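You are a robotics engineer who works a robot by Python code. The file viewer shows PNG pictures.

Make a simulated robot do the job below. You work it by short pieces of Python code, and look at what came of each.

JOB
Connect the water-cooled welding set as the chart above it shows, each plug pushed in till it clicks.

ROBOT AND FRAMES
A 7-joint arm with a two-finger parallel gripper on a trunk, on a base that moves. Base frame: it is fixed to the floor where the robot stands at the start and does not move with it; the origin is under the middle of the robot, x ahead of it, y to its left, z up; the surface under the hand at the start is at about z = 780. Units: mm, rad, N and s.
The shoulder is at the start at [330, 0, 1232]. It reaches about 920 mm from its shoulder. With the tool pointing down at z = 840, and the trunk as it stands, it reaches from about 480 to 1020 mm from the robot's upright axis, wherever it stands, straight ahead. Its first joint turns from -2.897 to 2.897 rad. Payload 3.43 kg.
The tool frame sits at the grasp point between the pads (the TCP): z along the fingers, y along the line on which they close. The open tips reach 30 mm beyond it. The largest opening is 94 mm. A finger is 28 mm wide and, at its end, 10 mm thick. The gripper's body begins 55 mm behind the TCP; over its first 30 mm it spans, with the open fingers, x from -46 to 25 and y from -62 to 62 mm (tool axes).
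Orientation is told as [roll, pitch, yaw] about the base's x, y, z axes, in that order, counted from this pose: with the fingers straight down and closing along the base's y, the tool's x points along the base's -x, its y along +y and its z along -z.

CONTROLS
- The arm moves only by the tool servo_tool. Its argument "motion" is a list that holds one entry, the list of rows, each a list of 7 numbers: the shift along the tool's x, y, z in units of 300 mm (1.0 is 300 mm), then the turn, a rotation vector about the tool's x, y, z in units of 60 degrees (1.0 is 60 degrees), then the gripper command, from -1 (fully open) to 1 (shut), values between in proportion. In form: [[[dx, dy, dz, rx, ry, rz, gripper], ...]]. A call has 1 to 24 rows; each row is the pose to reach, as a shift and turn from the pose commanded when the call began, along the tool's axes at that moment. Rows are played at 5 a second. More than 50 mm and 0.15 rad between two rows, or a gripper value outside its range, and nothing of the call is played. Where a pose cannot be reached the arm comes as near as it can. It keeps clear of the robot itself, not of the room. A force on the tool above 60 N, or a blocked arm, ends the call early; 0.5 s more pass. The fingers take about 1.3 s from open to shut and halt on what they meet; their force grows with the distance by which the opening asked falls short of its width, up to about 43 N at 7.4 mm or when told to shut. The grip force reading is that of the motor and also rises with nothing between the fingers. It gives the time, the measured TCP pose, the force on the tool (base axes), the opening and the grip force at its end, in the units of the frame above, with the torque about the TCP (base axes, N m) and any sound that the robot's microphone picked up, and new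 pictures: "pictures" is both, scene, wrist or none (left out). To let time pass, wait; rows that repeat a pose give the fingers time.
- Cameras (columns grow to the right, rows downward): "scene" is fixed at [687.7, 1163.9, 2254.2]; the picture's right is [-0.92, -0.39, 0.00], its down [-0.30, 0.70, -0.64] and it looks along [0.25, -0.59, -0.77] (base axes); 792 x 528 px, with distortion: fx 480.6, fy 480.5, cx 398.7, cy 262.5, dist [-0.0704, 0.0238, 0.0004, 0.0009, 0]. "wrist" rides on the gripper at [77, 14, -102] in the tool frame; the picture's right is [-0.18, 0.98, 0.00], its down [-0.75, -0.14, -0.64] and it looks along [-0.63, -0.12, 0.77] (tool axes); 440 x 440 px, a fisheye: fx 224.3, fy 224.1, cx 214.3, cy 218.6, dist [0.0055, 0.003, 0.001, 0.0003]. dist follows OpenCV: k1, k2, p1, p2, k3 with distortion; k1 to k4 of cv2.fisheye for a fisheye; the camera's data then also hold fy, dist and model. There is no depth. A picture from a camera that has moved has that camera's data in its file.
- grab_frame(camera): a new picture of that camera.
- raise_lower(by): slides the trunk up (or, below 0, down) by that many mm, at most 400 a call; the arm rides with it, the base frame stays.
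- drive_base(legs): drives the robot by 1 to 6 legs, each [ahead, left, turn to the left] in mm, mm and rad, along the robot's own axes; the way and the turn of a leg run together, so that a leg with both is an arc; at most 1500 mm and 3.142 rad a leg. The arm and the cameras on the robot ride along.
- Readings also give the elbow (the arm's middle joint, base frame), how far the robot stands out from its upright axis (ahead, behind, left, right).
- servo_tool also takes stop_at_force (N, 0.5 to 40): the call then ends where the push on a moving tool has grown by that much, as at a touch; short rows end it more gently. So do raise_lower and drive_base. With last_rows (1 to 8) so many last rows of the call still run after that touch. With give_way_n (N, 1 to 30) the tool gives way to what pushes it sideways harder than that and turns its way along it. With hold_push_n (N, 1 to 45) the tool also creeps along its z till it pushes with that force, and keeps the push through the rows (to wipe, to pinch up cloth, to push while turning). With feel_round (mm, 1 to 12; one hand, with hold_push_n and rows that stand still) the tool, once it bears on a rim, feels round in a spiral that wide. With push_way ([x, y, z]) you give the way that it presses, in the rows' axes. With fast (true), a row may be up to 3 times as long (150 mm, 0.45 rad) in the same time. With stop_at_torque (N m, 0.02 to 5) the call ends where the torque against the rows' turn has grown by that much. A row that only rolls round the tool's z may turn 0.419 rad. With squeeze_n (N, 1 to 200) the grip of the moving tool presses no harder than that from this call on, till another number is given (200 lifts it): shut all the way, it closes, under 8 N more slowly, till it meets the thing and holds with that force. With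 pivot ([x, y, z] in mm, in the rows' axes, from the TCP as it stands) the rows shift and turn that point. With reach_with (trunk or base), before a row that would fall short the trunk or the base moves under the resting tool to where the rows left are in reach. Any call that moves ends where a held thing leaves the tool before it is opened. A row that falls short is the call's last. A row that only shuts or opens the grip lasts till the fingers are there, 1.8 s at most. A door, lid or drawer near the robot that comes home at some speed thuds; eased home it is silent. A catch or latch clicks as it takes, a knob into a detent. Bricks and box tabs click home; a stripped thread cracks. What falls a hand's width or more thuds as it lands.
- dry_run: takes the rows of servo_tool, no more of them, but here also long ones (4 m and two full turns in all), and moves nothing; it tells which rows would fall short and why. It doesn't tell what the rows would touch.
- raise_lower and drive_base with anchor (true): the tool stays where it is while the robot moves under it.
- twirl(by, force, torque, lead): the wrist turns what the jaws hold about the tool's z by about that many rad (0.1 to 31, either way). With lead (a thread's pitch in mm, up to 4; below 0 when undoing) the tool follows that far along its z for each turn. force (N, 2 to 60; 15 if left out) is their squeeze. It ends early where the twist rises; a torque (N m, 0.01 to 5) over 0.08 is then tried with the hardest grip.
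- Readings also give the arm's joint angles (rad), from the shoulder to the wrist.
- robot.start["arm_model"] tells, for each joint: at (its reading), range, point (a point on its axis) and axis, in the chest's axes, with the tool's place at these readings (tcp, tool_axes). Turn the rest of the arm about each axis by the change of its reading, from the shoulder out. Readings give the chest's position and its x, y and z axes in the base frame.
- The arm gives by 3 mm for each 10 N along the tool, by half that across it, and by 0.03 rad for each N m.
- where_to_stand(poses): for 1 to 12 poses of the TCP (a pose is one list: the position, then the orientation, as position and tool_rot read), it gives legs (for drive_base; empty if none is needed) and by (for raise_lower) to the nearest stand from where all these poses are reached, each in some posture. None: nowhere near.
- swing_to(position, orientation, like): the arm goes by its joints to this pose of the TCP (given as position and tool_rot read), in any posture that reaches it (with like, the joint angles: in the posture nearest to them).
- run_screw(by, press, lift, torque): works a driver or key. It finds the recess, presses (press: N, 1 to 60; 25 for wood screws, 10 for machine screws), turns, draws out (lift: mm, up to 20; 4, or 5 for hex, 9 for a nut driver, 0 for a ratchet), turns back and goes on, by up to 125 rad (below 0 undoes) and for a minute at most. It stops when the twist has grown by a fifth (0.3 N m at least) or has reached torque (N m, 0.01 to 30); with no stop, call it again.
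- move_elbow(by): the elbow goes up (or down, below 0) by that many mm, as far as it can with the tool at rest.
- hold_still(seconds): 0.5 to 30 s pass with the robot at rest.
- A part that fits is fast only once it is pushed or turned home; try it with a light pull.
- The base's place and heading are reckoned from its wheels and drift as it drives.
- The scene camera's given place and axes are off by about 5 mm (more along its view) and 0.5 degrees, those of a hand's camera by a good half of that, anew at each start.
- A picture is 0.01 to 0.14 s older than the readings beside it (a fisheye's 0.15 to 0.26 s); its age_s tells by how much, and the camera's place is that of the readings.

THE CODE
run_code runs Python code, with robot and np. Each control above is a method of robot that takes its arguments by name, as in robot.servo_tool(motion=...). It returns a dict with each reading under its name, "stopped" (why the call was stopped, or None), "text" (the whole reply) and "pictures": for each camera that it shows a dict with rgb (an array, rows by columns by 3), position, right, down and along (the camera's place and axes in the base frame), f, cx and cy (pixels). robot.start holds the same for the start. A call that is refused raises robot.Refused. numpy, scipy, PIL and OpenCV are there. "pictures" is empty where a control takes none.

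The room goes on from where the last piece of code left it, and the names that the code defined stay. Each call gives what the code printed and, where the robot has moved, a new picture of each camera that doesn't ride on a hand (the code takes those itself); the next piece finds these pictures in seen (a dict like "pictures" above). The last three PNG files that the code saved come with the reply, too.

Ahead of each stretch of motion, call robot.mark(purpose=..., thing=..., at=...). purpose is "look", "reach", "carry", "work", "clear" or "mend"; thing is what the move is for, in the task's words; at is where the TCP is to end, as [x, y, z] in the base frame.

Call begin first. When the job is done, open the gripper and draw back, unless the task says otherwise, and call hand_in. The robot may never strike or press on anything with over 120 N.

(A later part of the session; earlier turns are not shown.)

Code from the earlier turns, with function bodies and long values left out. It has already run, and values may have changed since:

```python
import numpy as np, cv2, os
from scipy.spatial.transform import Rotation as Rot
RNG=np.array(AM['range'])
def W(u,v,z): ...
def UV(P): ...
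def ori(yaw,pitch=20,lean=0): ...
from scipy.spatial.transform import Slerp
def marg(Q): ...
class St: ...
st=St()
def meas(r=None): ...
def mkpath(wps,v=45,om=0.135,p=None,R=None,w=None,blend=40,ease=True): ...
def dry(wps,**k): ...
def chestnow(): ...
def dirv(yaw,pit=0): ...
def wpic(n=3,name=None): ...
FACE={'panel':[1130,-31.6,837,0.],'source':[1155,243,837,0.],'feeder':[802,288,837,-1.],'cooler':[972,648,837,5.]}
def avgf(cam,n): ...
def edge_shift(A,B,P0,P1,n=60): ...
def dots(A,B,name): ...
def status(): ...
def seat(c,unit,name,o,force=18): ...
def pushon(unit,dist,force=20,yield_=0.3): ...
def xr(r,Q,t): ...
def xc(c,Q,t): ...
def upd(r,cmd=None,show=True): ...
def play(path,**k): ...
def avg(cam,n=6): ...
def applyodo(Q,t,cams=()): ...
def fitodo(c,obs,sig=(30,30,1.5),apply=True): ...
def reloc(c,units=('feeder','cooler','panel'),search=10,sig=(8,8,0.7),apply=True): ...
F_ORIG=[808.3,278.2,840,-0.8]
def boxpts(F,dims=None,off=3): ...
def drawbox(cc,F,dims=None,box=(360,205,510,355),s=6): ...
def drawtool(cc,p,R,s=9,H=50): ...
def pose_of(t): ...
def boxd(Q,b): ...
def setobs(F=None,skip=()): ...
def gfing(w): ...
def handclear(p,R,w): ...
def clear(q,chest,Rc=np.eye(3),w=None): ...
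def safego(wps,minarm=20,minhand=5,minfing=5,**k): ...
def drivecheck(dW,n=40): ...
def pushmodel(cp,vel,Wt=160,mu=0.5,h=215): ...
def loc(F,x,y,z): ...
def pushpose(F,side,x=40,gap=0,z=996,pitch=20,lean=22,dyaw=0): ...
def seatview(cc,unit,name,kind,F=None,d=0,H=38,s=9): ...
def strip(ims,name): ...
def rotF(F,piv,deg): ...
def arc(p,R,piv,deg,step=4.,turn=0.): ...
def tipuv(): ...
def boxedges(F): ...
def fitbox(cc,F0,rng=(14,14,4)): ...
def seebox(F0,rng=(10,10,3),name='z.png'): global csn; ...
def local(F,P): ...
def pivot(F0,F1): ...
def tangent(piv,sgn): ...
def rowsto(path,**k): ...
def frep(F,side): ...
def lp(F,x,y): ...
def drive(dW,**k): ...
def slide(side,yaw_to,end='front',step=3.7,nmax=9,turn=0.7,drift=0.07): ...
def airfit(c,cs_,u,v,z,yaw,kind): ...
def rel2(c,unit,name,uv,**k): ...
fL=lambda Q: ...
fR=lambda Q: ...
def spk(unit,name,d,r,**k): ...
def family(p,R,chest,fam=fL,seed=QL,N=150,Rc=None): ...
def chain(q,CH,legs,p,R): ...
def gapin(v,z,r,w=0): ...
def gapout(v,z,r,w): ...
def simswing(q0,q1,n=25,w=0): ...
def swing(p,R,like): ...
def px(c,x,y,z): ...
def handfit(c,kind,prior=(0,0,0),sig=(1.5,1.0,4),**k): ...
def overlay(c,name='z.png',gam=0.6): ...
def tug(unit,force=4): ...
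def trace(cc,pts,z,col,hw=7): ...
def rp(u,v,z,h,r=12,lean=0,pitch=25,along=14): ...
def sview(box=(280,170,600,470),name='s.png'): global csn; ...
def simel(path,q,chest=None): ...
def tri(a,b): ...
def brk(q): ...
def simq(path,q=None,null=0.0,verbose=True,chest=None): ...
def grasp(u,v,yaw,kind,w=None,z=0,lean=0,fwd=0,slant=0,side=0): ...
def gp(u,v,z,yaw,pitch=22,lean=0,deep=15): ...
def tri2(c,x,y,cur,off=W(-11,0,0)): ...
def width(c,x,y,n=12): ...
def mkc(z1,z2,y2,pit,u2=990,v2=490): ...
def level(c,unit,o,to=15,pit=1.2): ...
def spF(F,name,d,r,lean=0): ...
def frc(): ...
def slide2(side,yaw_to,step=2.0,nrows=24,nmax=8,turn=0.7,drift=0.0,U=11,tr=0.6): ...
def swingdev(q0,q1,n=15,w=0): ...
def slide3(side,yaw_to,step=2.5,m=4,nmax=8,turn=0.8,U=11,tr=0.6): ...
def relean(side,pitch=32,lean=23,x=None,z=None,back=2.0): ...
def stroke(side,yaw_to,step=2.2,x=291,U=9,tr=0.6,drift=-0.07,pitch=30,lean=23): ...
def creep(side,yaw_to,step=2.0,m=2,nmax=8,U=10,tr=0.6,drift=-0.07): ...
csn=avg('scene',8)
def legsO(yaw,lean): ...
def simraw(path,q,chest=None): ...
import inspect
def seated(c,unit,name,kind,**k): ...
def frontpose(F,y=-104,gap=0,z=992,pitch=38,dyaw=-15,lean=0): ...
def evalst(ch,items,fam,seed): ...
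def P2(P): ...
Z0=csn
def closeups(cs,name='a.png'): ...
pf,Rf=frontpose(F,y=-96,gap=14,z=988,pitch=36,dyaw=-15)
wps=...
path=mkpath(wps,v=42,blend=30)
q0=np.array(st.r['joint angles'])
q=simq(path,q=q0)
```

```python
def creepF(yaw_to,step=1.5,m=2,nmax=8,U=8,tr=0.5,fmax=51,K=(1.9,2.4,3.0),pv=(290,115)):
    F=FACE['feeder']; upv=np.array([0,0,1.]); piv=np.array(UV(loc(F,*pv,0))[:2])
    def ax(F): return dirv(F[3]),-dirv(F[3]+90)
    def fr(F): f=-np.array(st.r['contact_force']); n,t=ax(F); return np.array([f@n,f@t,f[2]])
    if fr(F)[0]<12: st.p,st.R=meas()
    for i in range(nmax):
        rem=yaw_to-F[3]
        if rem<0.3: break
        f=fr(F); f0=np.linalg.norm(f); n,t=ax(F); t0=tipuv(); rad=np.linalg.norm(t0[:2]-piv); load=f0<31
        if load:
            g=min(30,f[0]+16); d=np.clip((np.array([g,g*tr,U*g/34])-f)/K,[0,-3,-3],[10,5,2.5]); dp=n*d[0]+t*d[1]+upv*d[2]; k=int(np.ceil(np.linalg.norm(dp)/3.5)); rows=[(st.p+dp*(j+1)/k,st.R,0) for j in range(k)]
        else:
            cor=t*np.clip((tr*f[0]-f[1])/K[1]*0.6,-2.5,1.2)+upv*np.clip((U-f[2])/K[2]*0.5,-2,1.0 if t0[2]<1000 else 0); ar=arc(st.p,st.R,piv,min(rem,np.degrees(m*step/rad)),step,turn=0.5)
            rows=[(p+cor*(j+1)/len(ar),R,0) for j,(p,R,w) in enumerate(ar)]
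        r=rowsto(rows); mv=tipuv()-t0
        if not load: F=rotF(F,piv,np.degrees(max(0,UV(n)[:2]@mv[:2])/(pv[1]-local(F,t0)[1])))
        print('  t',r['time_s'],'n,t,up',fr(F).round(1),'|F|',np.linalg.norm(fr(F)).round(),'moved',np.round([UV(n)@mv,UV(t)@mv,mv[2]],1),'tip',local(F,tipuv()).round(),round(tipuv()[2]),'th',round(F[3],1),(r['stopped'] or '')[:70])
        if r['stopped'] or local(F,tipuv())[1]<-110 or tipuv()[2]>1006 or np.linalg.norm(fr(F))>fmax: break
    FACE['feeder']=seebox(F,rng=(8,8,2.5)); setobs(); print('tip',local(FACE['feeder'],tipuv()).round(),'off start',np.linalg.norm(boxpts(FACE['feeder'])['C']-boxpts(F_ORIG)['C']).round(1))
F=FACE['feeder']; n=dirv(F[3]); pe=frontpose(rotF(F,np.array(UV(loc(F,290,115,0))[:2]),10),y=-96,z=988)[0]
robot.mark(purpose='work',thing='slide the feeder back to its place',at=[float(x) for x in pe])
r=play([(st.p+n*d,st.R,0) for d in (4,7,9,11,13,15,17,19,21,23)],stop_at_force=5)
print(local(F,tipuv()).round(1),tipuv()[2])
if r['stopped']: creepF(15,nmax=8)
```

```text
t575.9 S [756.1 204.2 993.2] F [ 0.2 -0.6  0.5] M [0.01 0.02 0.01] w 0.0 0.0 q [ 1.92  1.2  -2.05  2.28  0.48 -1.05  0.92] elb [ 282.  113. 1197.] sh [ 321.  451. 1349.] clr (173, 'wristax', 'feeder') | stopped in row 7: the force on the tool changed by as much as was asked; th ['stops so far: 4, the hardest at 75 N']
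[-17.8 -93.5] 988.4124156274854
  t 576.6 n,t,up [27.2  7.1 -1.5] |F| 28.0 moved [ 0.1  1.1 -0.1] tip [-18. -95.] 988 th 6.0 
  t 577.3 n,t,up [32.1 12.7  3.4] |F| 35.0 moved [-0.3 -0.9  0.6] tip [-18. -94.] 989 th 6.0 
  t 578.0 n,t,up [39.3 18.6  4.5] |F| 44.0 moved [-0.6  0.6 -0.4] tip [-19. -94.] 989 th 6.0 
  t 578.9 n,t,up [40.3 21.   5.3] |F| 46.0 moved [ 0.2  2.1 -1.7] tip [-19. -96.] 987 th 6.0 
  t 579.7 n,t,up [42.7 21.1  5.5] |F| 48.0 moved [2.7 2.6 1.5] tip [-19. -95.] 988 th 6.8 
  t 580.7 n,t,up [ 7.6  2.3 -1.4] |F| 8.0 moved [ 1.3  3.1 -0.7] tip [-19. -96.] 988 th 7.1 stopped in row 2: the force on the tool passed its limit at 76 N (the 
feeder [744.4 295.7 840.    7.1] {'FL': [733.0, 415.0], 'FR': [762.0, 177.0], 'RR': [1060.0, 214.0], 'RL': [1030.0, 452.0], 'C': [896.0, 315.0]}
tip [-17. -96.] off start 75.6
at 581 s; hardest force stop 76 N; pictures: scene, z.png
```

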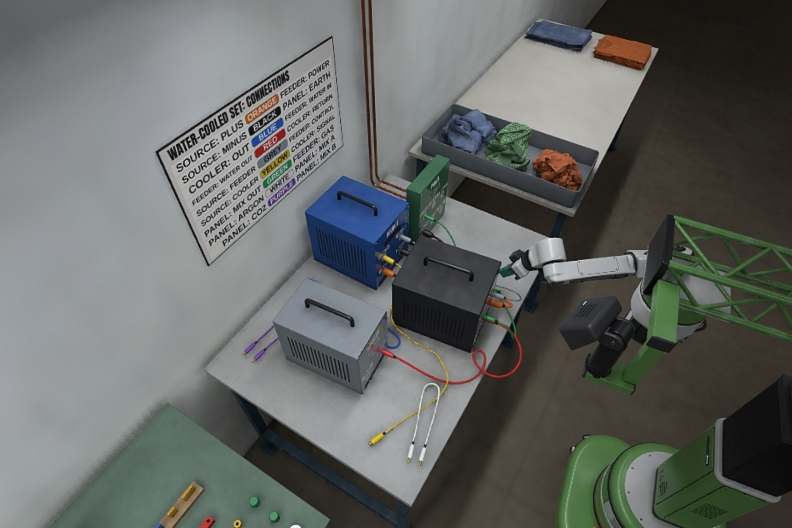

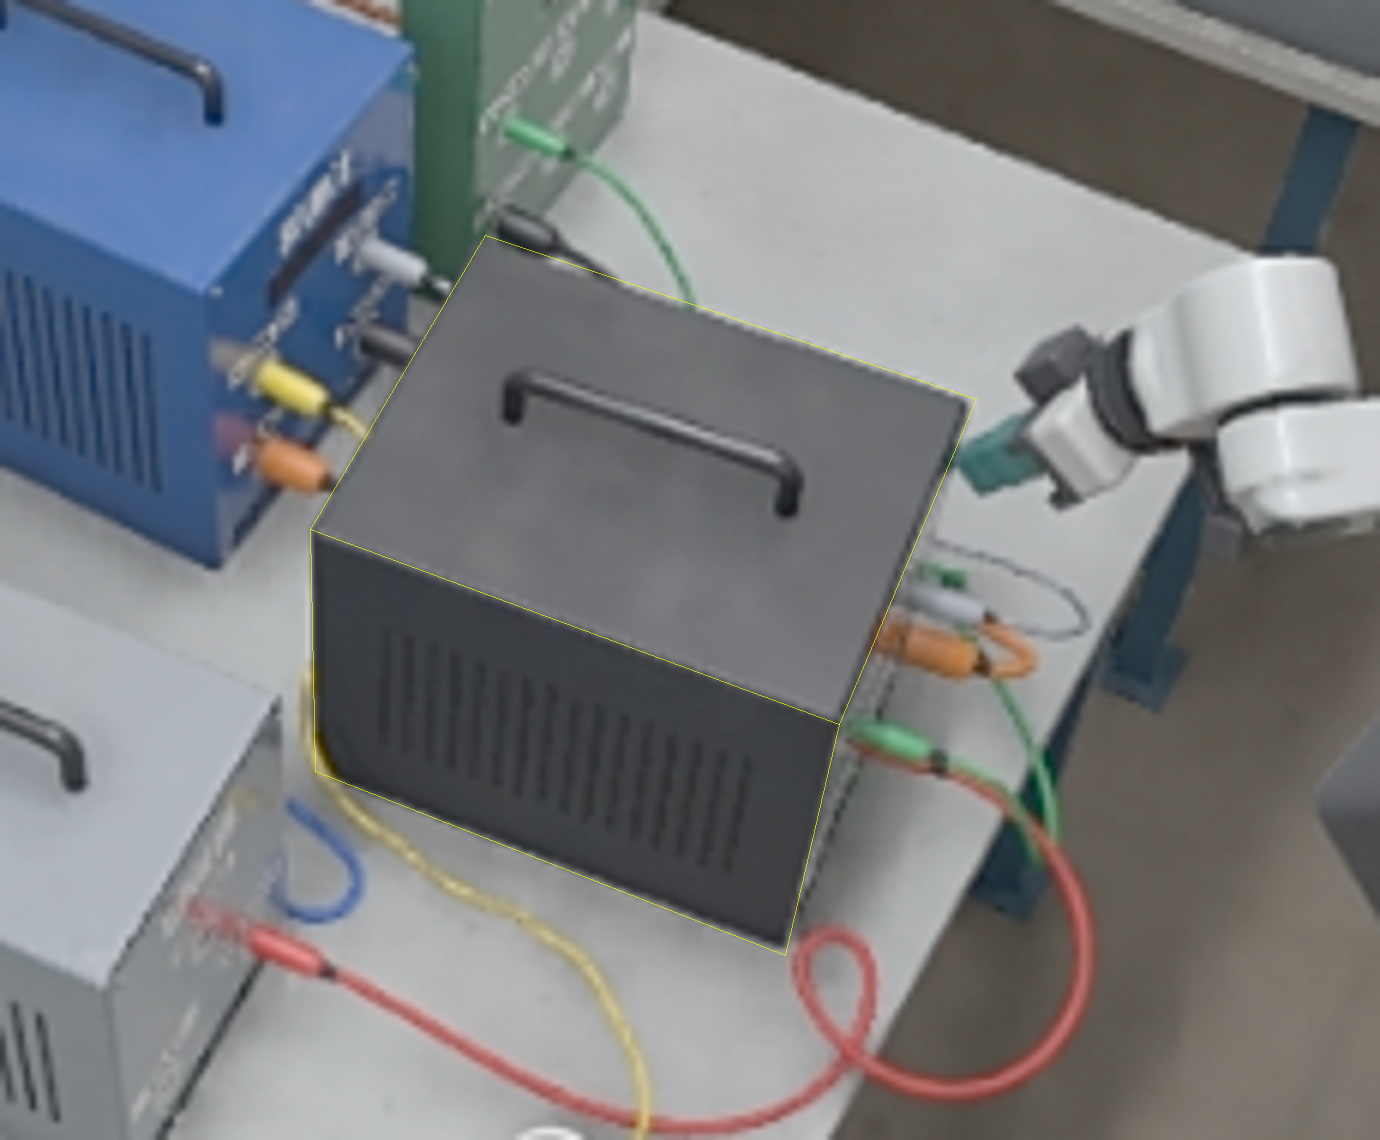

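```python
F=FACE['feeder']; st.p,st.R=meas(); n=dirv(F[3]); g=gfing(0); g=g[g[:,2]==30]
d0=((st.p+g@st.R.T)@n).max(); R2=ori(F[3]+6,36,0); tip=st.p+st.R@[0,0,30]; lo=local(F,tipuv()); tip=tip+dirv(F[3]+90)*(-100-lo[1]); tip[2]=986
p2=tip-R2@[0,0,30]; p2=p2+n*(d0-((p2+g@R2.T)@n).max()); sl=Slerp([0,1],Rot.from_matrix([st.R,R2]))
rows=[(st.p+(p2-st.p)*f-n*b,sl(f).as_matrix(),0) for f,b in ((0.3,3),(0.65,3.5),(1,3),(1,-1),(1,-3.5))]
simq(rows); r=rowsto(rows); status(); print(local(F,tipuv()).round(1))
src=inspect.getsource(creepF).replace('turn=0.5','turn=1.0').replace("1.0 if t0[2]<1000 else 0","1.5 if t0[2]<1000 else 0").replace('[10,5,2.5]','[10,5,3.5]'); exec(src)
if -np.array(st.r['contact_force'])@n>3: creepF(15,step=1.1,nmax=9,U=16,tr=0.36,fmax=49)
```

```text
5 rows; end q [ 1.88  1.39 -2.06  2.16  0.87 -0.69  0.46] elb [ 292.   89. 1268.] arm (169, 'feeder', 'wristax', 4) hand (39, 'feeder', 'body', 4) fing (-3, 'feeder', 4) margin (0.34, 'j4', 0) err 0.0
t581.8 S [760.9 196.8 989.3] F [-10.   -1.2  -0.5] M [-0.03  0.15 -0.02] w 0.0 0.2 q [ 1.9   1.38 -2.06  2.17  0.85 -0.7   0.46] elb [ 282.   91. 1264.] sh [ 320.  451. 1349.] clr (173, 'wristax', 'feeder') |  ['stops so far: 5, the hardest at 76 N']
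[ -16.9 -101.9]
  t 582.8 n,t,up [34.8 -0.6  0.7] |F| 35.0 moved [0.3 4.9 2.7] tip [ -17. -107.] 987 th 7.1 
  t 583.5 n,t,up [38.   1.2  0.5] |F| 38.0 moved [0.5 3.2 2. ] tip [ -17. -109.] 989 th 7.2 
  t 584.4 n,t,up [40.5 -0.1  0.6] |F| 41.0 moved [0.  2.1 1.2] tip [ -17. -111.] 990 th 7.2 
feeder [744.4 295.7 840.    7.1] {'FL': [733.0, 415.0], 'FR': [762.0, 177.0], 'RR': [1060.0, 214.0], 'RL': [1030.0, 452.0], 'C': [896.0, 315.0]}
tip [ -16. -112.] off start 75.6
at 584 s; pictures: scene, z.png
```

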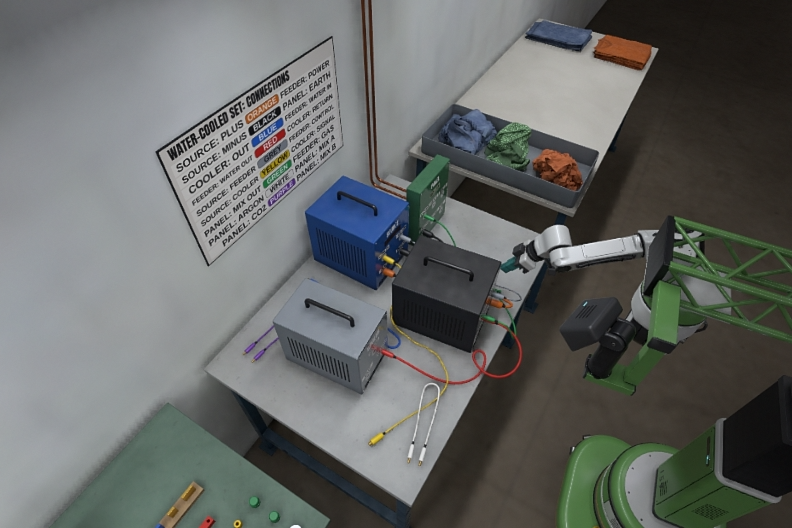

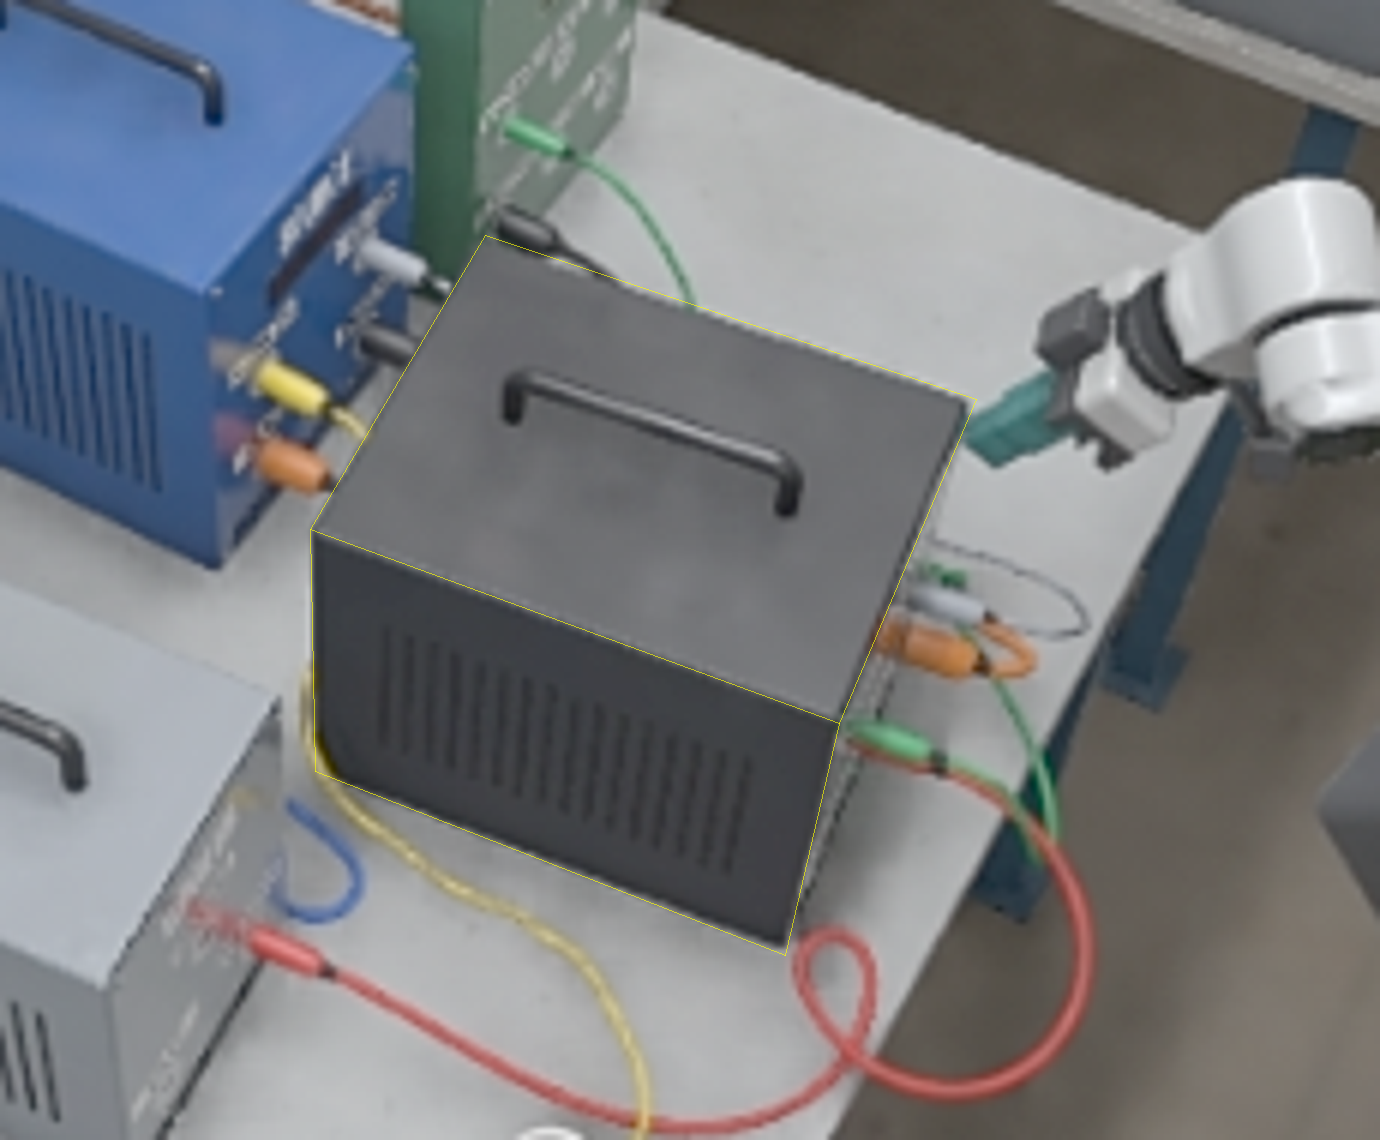

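```python
def refront(dyaw,y,z,pitch=36,lean=0):
    F=FACE['feeder']; st.p,st.R=meas(); n=dirv(F[3]); g=gfing(0); g=g[g[:,2]==30]
    d0=((st.p+g@st.R.T)@n).max(); R2=ori(F[3]+dyaw,pitch,lean); tip=st.p+st.R@[0,0,30]; lo=local(F,tipuv()); tip=tip+dirv(F[3]+90)*(y-lo[1]); tip[2]=z
    p2=tip-R2@[0,0,30]; p2=p2+n*(d0-((p2+g@R2.T)@n).max()); sl=Slerp([0,1],Rot.from_matrix([st.R,R2]))
    rows=[(st.p+(p2-st.p)*f-n*b,sl(f).as_matrix(),0) for f,b in ((0,1),(0.3,3),(0.65,3.5),(1,3),(1,-1),(1,-3.5))]
    r=rowsto(rows); status(); print(local(F,tipuv()).round(1))
refront(-15,-98,986)
if -np.array(st.r['contact_force'])@n>3: creepF(15,step=1.1,nmax=3,U=16,tr=0.36,fmax=49)
```

```text
t585.7 S [760.7 191.2 994.4] F [-50.3  -9.7   3.7] M [-0.18  0.72  0.02] w 0.0 0.1 q [ 1.92  1.2  -2.01  2.24  0.54 -1.03  0.85] elb [ 280.  111. 1196.] sh [ 320.  450. 1348.] clr (172, 'wristax', 'feeder') |  ['stops so far: 5, the hardest at 76 N']
[ -17.2 -101. ]
  t 586.3 n,t,up [55.9  1.7 -2.8] |F| 56.0 moved [-0.   0.3  0.1] tip [ -17. -101.] 990 th 7.1 
feeder [744.4 295.7 840.    7.1] {'FL': [733.0, 415.0], 'FR': [762.0, 177.0], 'RR': [1060.0, 214.0], 'RL': [1030.0, 452.0], 'C': [896.0, 315.0]}
tip [ -17. -101.] off start 75.6
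at 586 s; pictures: scene, z.png
```

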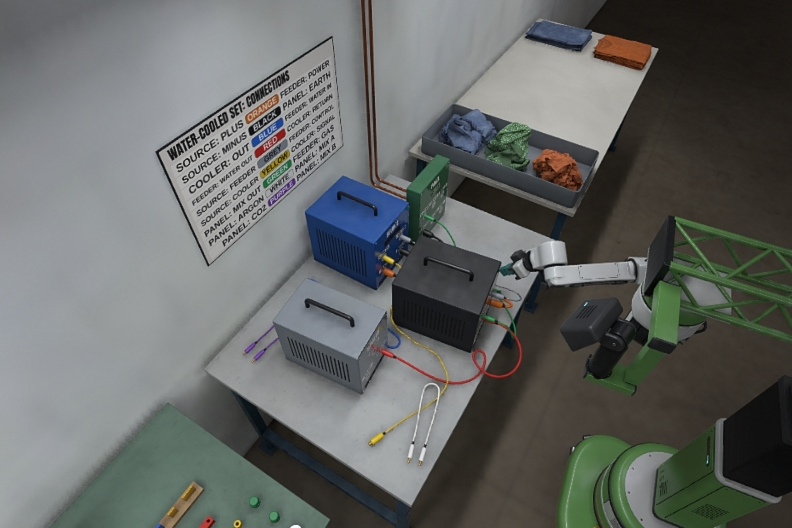

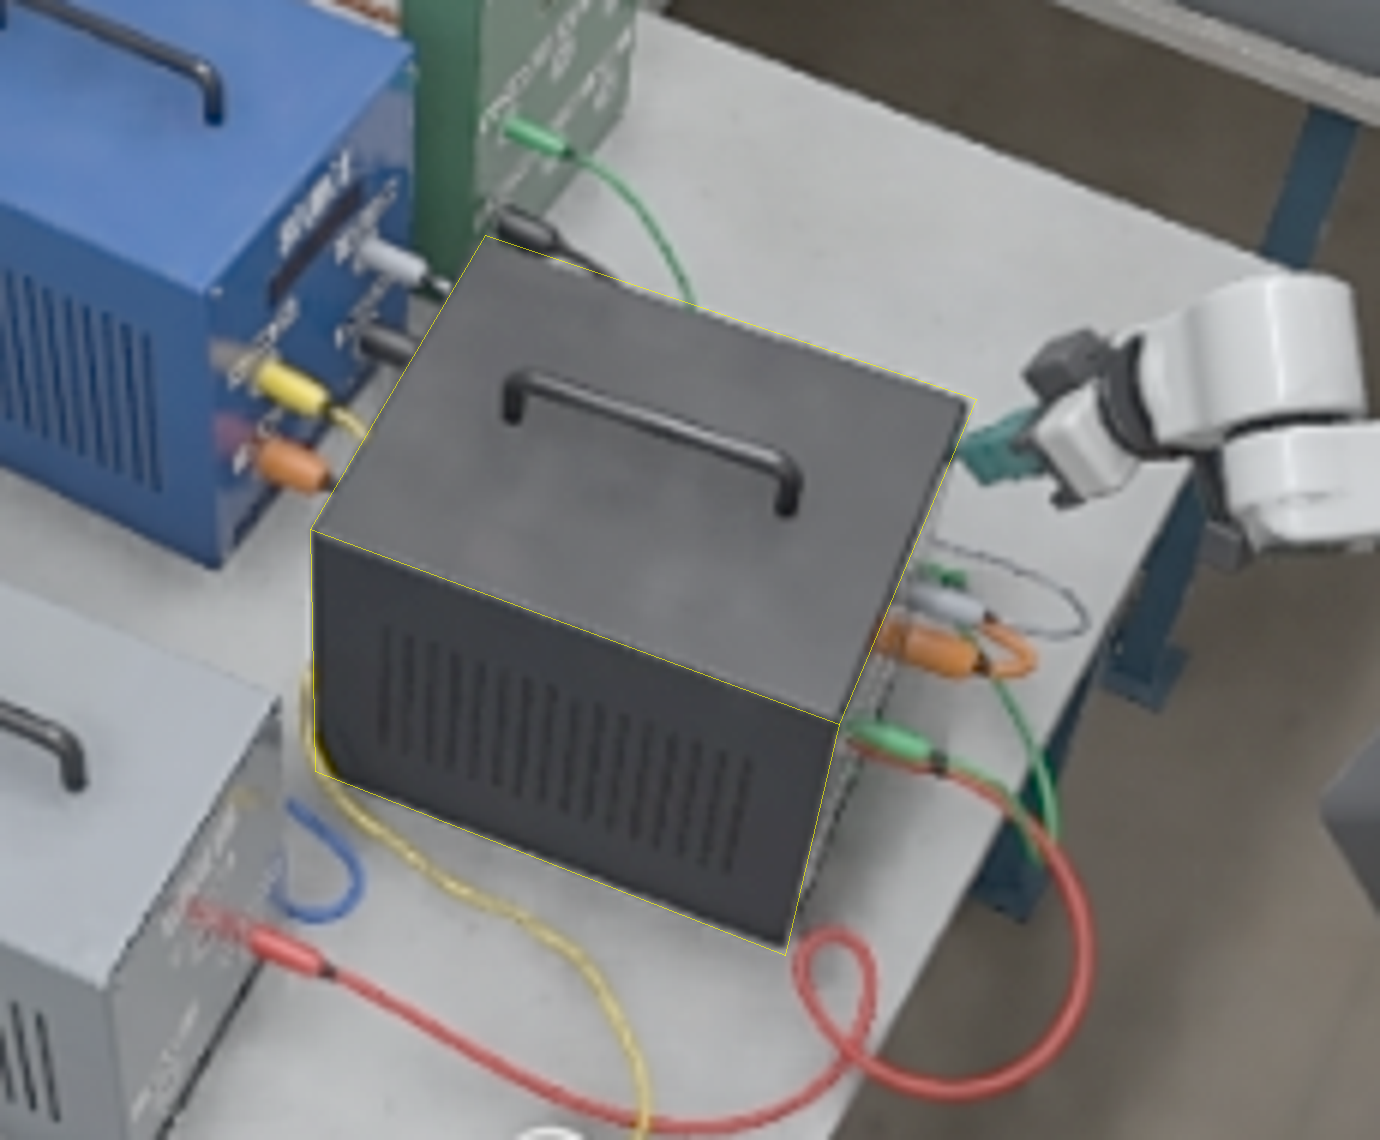

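```python
def frF():
    F=FACE['feeder']; f=-np.array(st.r['contact_force']); return np.array([f@dirv(F[3]),-f@dirv(F[3]+90),f[2]])
def trim(goal,K=(2.7,2.2,2.8),k=3):
    F=FACE['feeder']; t0=tipuv(); d=(np.array(goal)-frF())/K; n=dirv(F[3]); t=-dirv(F[3]+90); dp=n*d[0]+t*d[1]+np.array([0,0,d[2]])
    r=rowsto([(st.p+dp*(j+1)/k,st.R,0) for j in range(k)]); mv=tipuv()-t0
    print('trim',d.round(1),'->',frF().round(1),np.linalg.norm(frF()).round(),'moved',np.round([UV(n)@mv,UV(t)@mv,mv[2]],1),(r['stopped'] or '')[:60])
trim((36,11,12))
if not st.r['stopped'] and frF()[1]>6 and np.linalg.norm(frF())<46: creepF(15,step=1.1,nmax=6,U=16,tr=0.36,fmax=48.5)
```

```text
trim [-7.4  4.2  5.3] -> [33.5  4.8  9.8] 35.0 moved [-0.6  0.5 -0.5]
at 587 s; pictures: scene
```

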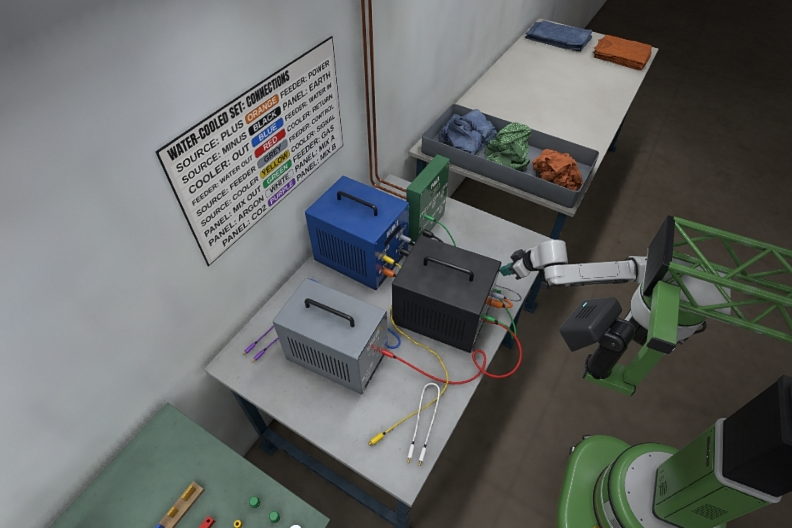

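```python
creepF(15,step=1.1,nmax=8,U=16,tr=0.36,fmax=48.5)
```

```text
t 587.9 n,t,up [35.6  8.6 12. ] |F| 39.0 moved [ 1.2  1.2 -0.4] tip [ -18. -101.] 989 th 7.4 
  t 588.4 n,t,up [41.2 14.4 10.8] |F| 45.0 moved [-0.1 -0.5  0.1] tip [ -18. -101.] 989 th 7.4 
  t 589.1 n,t,up [41.4 12.7 16.3] |F| 46.0 moved [ 0.1  3.1 -0. ] tip [ -18. -104.] 989 th 7.4 
  t 589.9 n,t,up [42.4 12.6 12.6] |F| 46.0 moved [ 2.5  2.9 -0.5] tip [ -18. -103.] 988 th 8.1 
  t 590.4 n,t,up [39.8 12.6 14.6] |F| 44.0 moved [1.1 3.2 1.8] tip [ -18. -105.] 990 th 8.4 
  t 591.1 n,t,up [42.2 14.4 13.5] |F| 47.0 moved [ 1.3  1.  -0.1] tip [ -18. -104.] 990 th 8.7 
  t 591.8 n,t,up [38.5 11.7 14.6] |F| 43.0 moved [ 0.3  2.1 -1.4] tip [ -18. -105.] 989 th 8.8 
  t 592.5 n,t,up [35.9 11.9 20.6] |F| 43.0 moved [-0.2  2.6  0.4] tip [ -18. -108.] 989 th 8.8 
feeder [749.1 282.2 840.    9.9] {'FL': [731.0, 401.0], 'FR': [773.0, 165.0], 'RR': [1068.0, 216.0], 'RL': [1027.0, 453.0], 'C': [900.0, 309.0]}
tip [ -19. -103.] off start 69.6
at 593 s; pictures: scene, z.png
```

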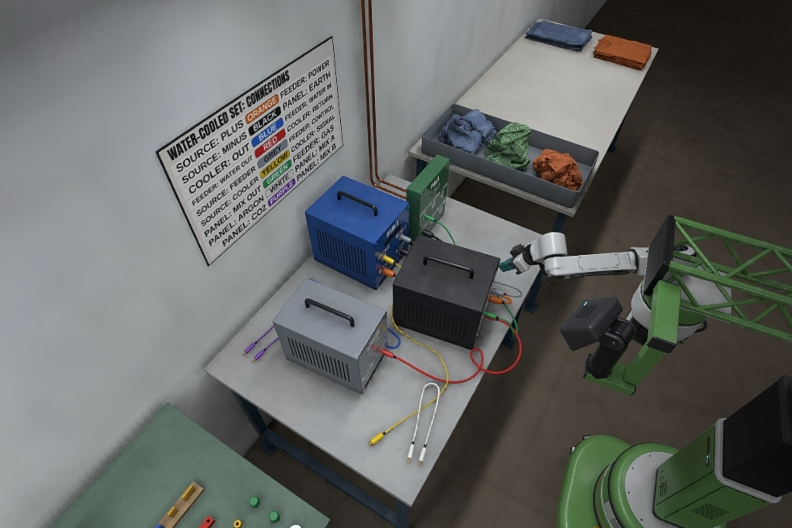

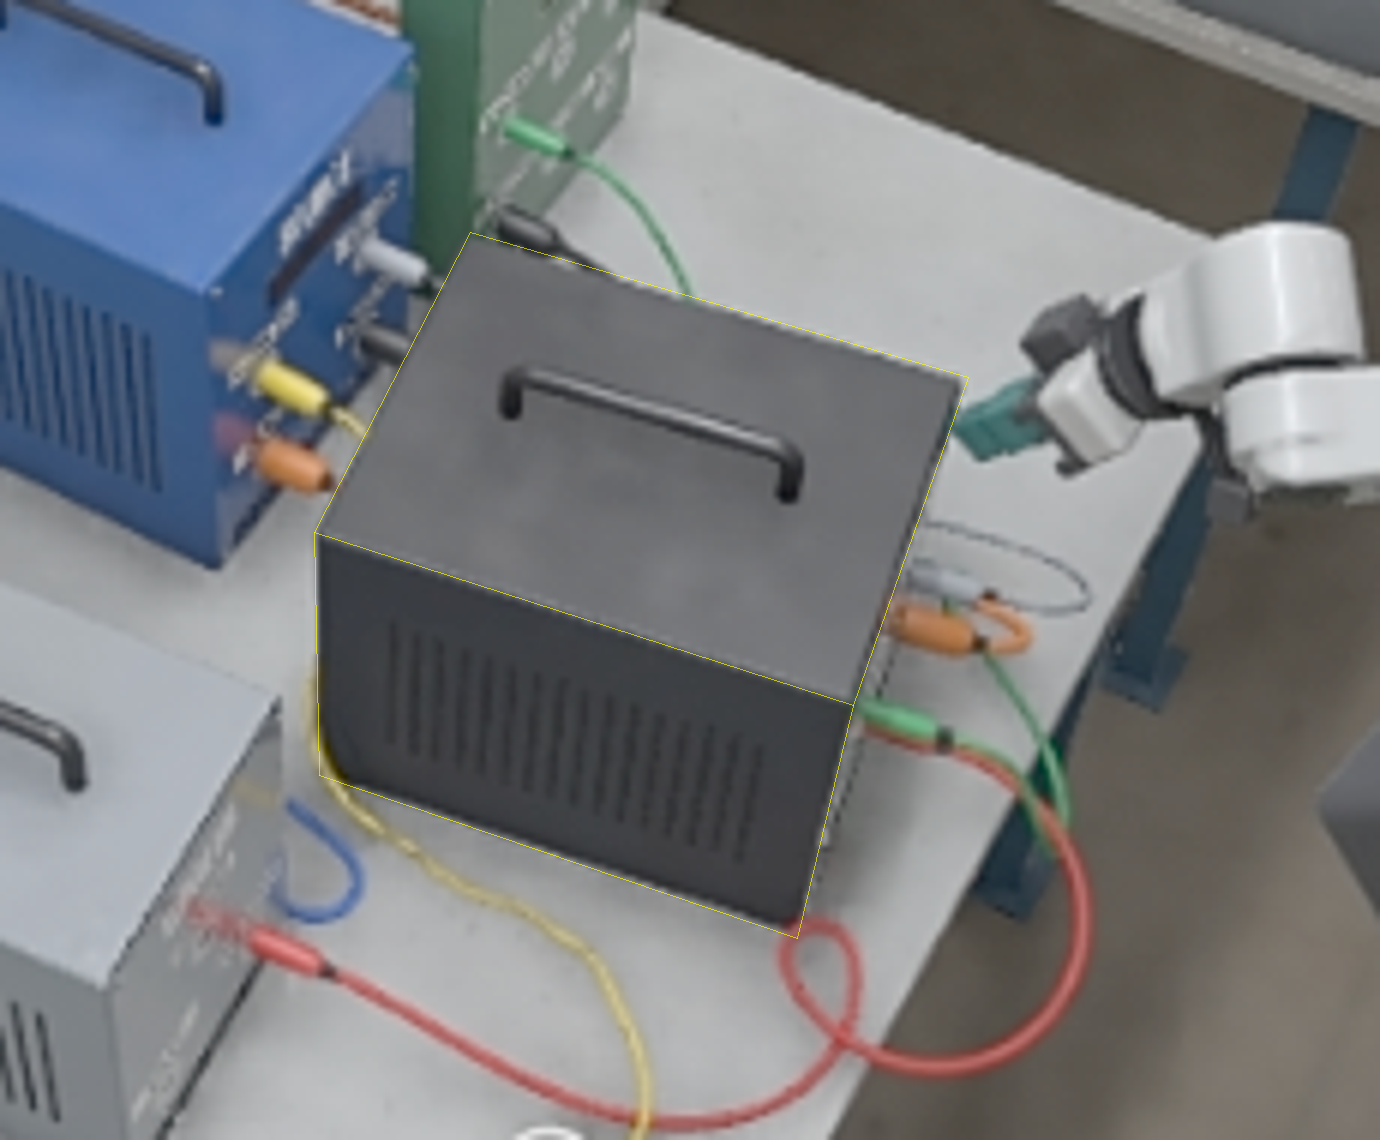

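```python
creepF(15.8,step=1.3,nmax=14,U=16,tr=0.33,fmax=49,pv=(303,70)); closeups([Z0,csn])
```

```text
t 593.4 n,t,up [42.2 13.9 12.7] |F| 46.0 moved [3.2 3.2 0.8] tip [ -19. -100.] 990 th 11.0 
  t 594.1 n,t,up [39.5 13.4 15.3] |F| 44.0 moved [1.2 0.9 0.3] tip [-19. -98.] 990 th 11.4 
  t 594.9 n,t,up [38.  11.9 14.1] |F| 42.0 moved [1.1 4.7 0.8] tip [ -19. -101.] 991 th 11.7 
  t 595.8 n,t,up [44.8 13.9 12.6] |F| 49.0 moved [ 1.8  2.1 -0.3] tip [ -19. -100.] 991 th 12.4 
  t 596.4 n,t,up [40.8 11.9 11.9] |F| 44.0 moved [1.  3.  0.4] tip [ -19. -101.] 991 th 12.7 
  t 597.2 n,t,up [37.7 13.1 15.1] |F| 43.0 moved [1.9 3.3 0.1] tip [ -19. -101.] 991 th 13.3 
  t 598.2 n,t,up [39.  14.5 14.7] |F| 44.0 moved [-0.6  1.2 -0.3] tip [ -20. -102.] 991 th 13.3 
  t 598.7 n,t,up [38.9 13.2 15.6] |F| 44.0 moved [2.2 2.1 1.1] tip [ -20. -100.] 992 th 14.1 
  t 599.4 n,t,up [38.6 13.3 14.5] |F| 43.0 moved [-0.8  1.1  0.2] tip [ -21. -101.] 992 th 14.1 
  t 600.1 n,t,up [41.7 14.  14.3] |F| 46.0 moved [ 2.2  3.3 -0.3] tip [ -21. -100.] 992 th 14.8 
  t 600.8 n,t,up [40.4 12.9 16.8] |F| 46.0 moved [0.6 1.4 0.9] tip [ -21. -100.] 993 th 15.0 
  t 601.6 n,t,up [39.  15.3 15.1] |F| 45.0 moved [ 1.   1.3 -1.8] tip [ -21. -100.] 991 th 15.3 
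  t 602.2 n,t,up [41.7 15.8 15.6] |F| 47.0 moved [0.5 2.  1.8] tip [ -21. -101.] 993 th 15.5 
  t 602.8 n,t,up [40.8 14.7 14.5] |F| 46.0 moved [1.1 2.4 0. ] tip [ -21. -101.] 993 th 15.9 
feeder [761.7 252.8 840.   16.2] {'FL': [731.0, 369.0], 'FR': [798.0, 138.0], 'RR': [1086.0, 222.0], 'RL': [1019.0, 452.0], 'C': [909.0, 295.0]}
tip [ -20. -102.] off start 56.1
at 603 s; pictures: scene, z.png, a.png
```

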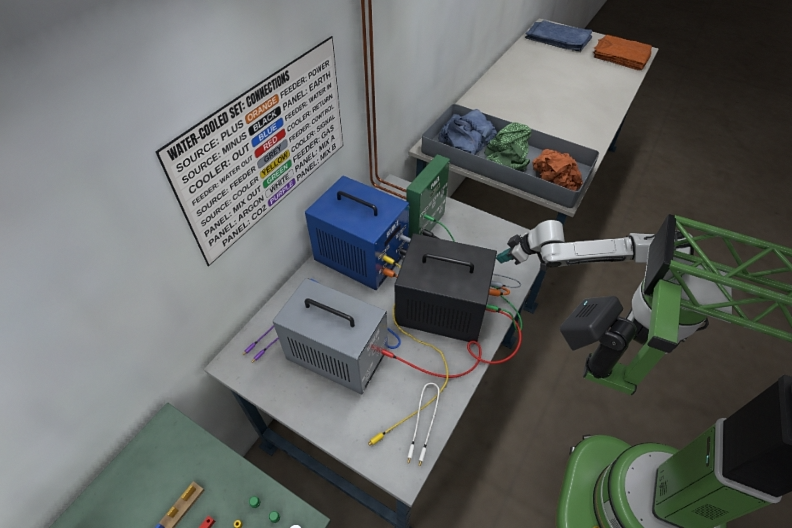

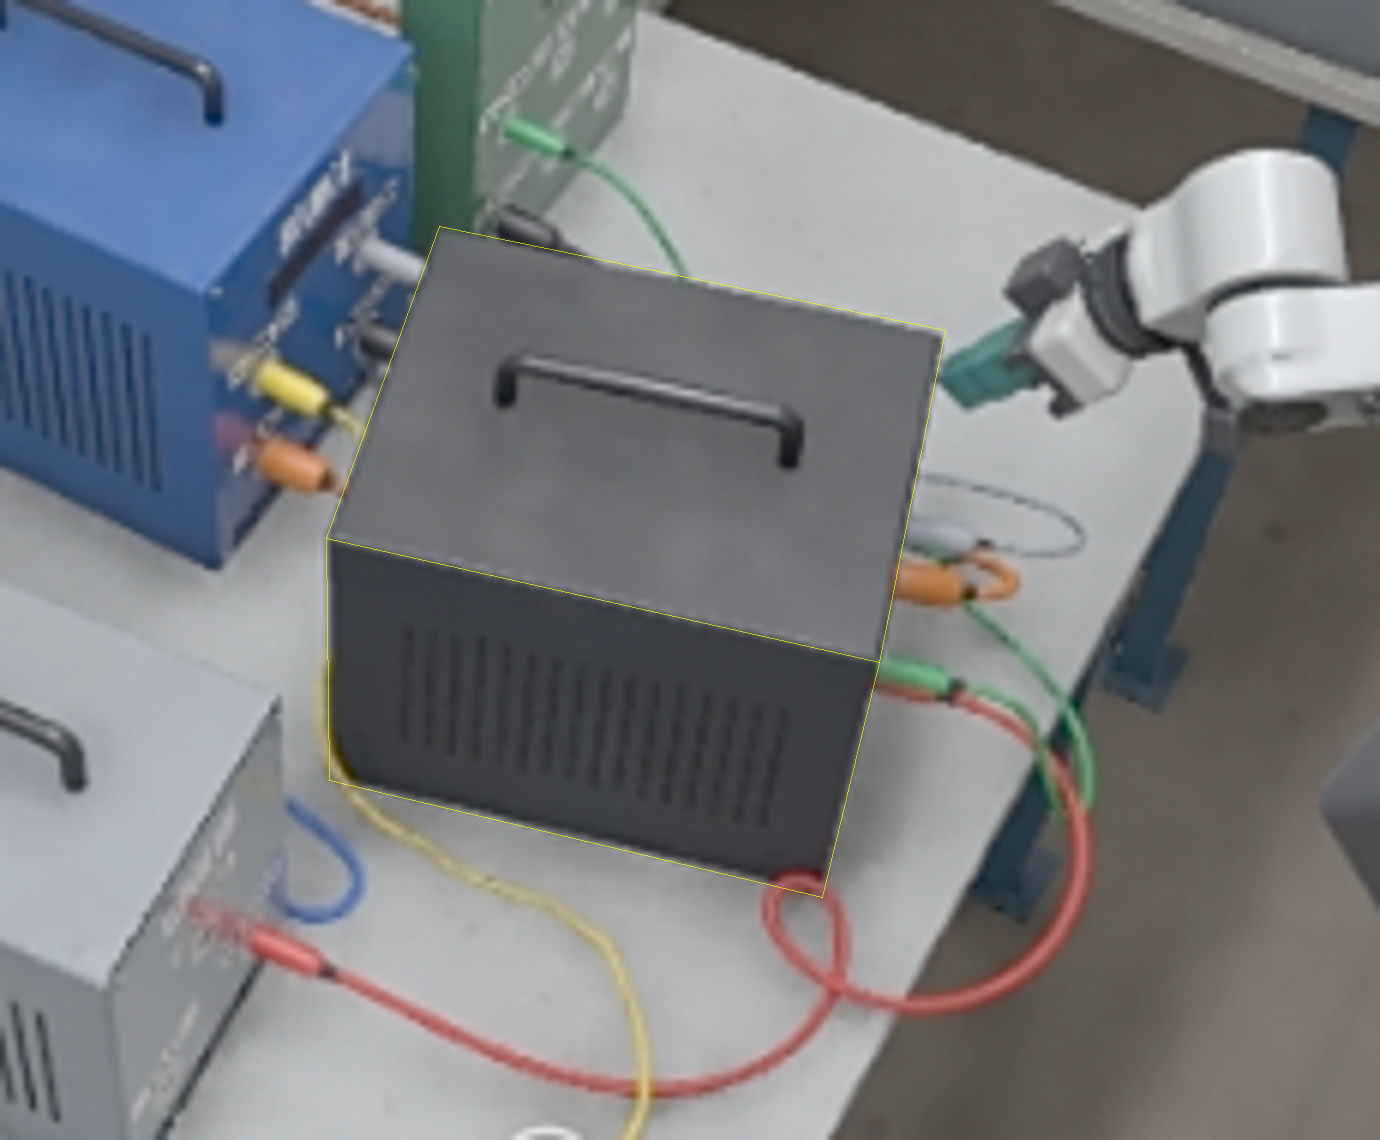

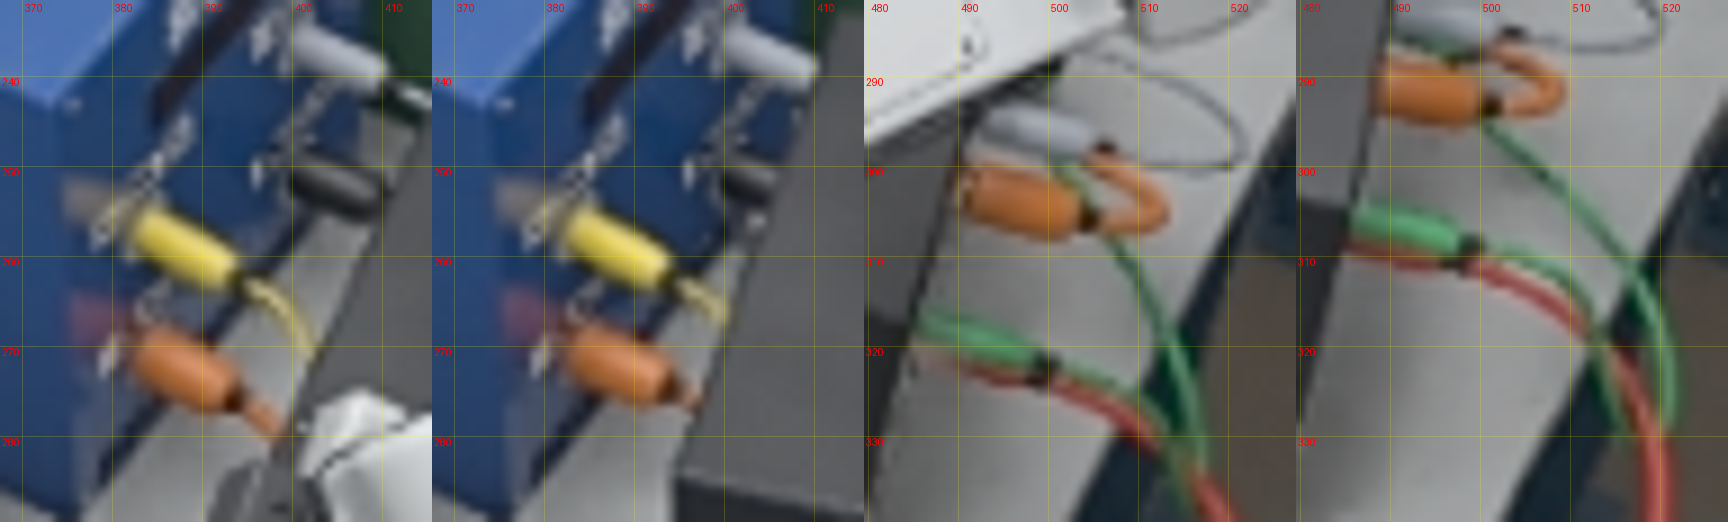

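```python
creepF(17.6,step=1.3,nmax=5,U=16,tr=0.33,fmax=49,pv=(303,70))
F=FACE['feeder']; f=frF(); n=dirv(F[3]); t=-dirv(F[3]+90)
robot.mark(purpose='clear',thing='feeder',at=[float(x) for x in meas()[0]-n*20])
dp=-(n*(f[0]/2.6+16)+t*f[1]/1.6+np.array([0,0,f[2]/2.6]))
r=rowsto([(st.p+dp*k,st.R,0) for k in (0.3,0.6,1,1)]); status(); st.p,st.R=meas(); print(local(F,tipuv()).round(1))
c=wpic(4,'b.png'); FACE['feeder']=seebox(F,rng=(5,5,1.5)); setobs()
```

```text
t 603.7 n,t,up [41.6 13.6 15.5] |F| 46.0 moved [2.2 3.7 0.6] tip [ -20. -101.] 993 th 16.9 
  t 604.1 n,t,up [40.3 12.7 16.5] |F| 45.0 moved [ 1.2 -1.4 -1. ] tip [-20. -97.] 992 th 17.3 
feeder [763.1 249.4 840.   16.8] {'FL': [731.0, 365.0], 'FR': [801.0, 135.0], 'RR': [1088.0, 222.0], 'RL': [1018.0, 452.0], 'C': [910.0, 294.0]}
tip [ -18. -100.] off start 54.7
t605.9 S [ 780.8  145.6 1001. ] F [-0.5  0.2  0.6] M [ 0.03 -0.03 -0.01] w 0.0 0.0 q [ 1.9   1.33 -1.99  2.09  0.8  -0.74  0.56] elb [ 283.   96. 1246.] sh [ 321.  452. 1350.] clr (185, 'fore', 'feeder') |  ['stops so far: 5, the hardest at 76 N']
[ -33.5 -100. ]
feeder [762.9 249.8 840.   16.7] {'FL': [731.0, 366.0], 'FR': [800.0, 136.0], 'RR': [1088.0, 222.0], 'RL': [1019.0, 452.0], 'C': [909.0, 294.0]}
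at 606 s; pictures: scene, b.png, z.png
```

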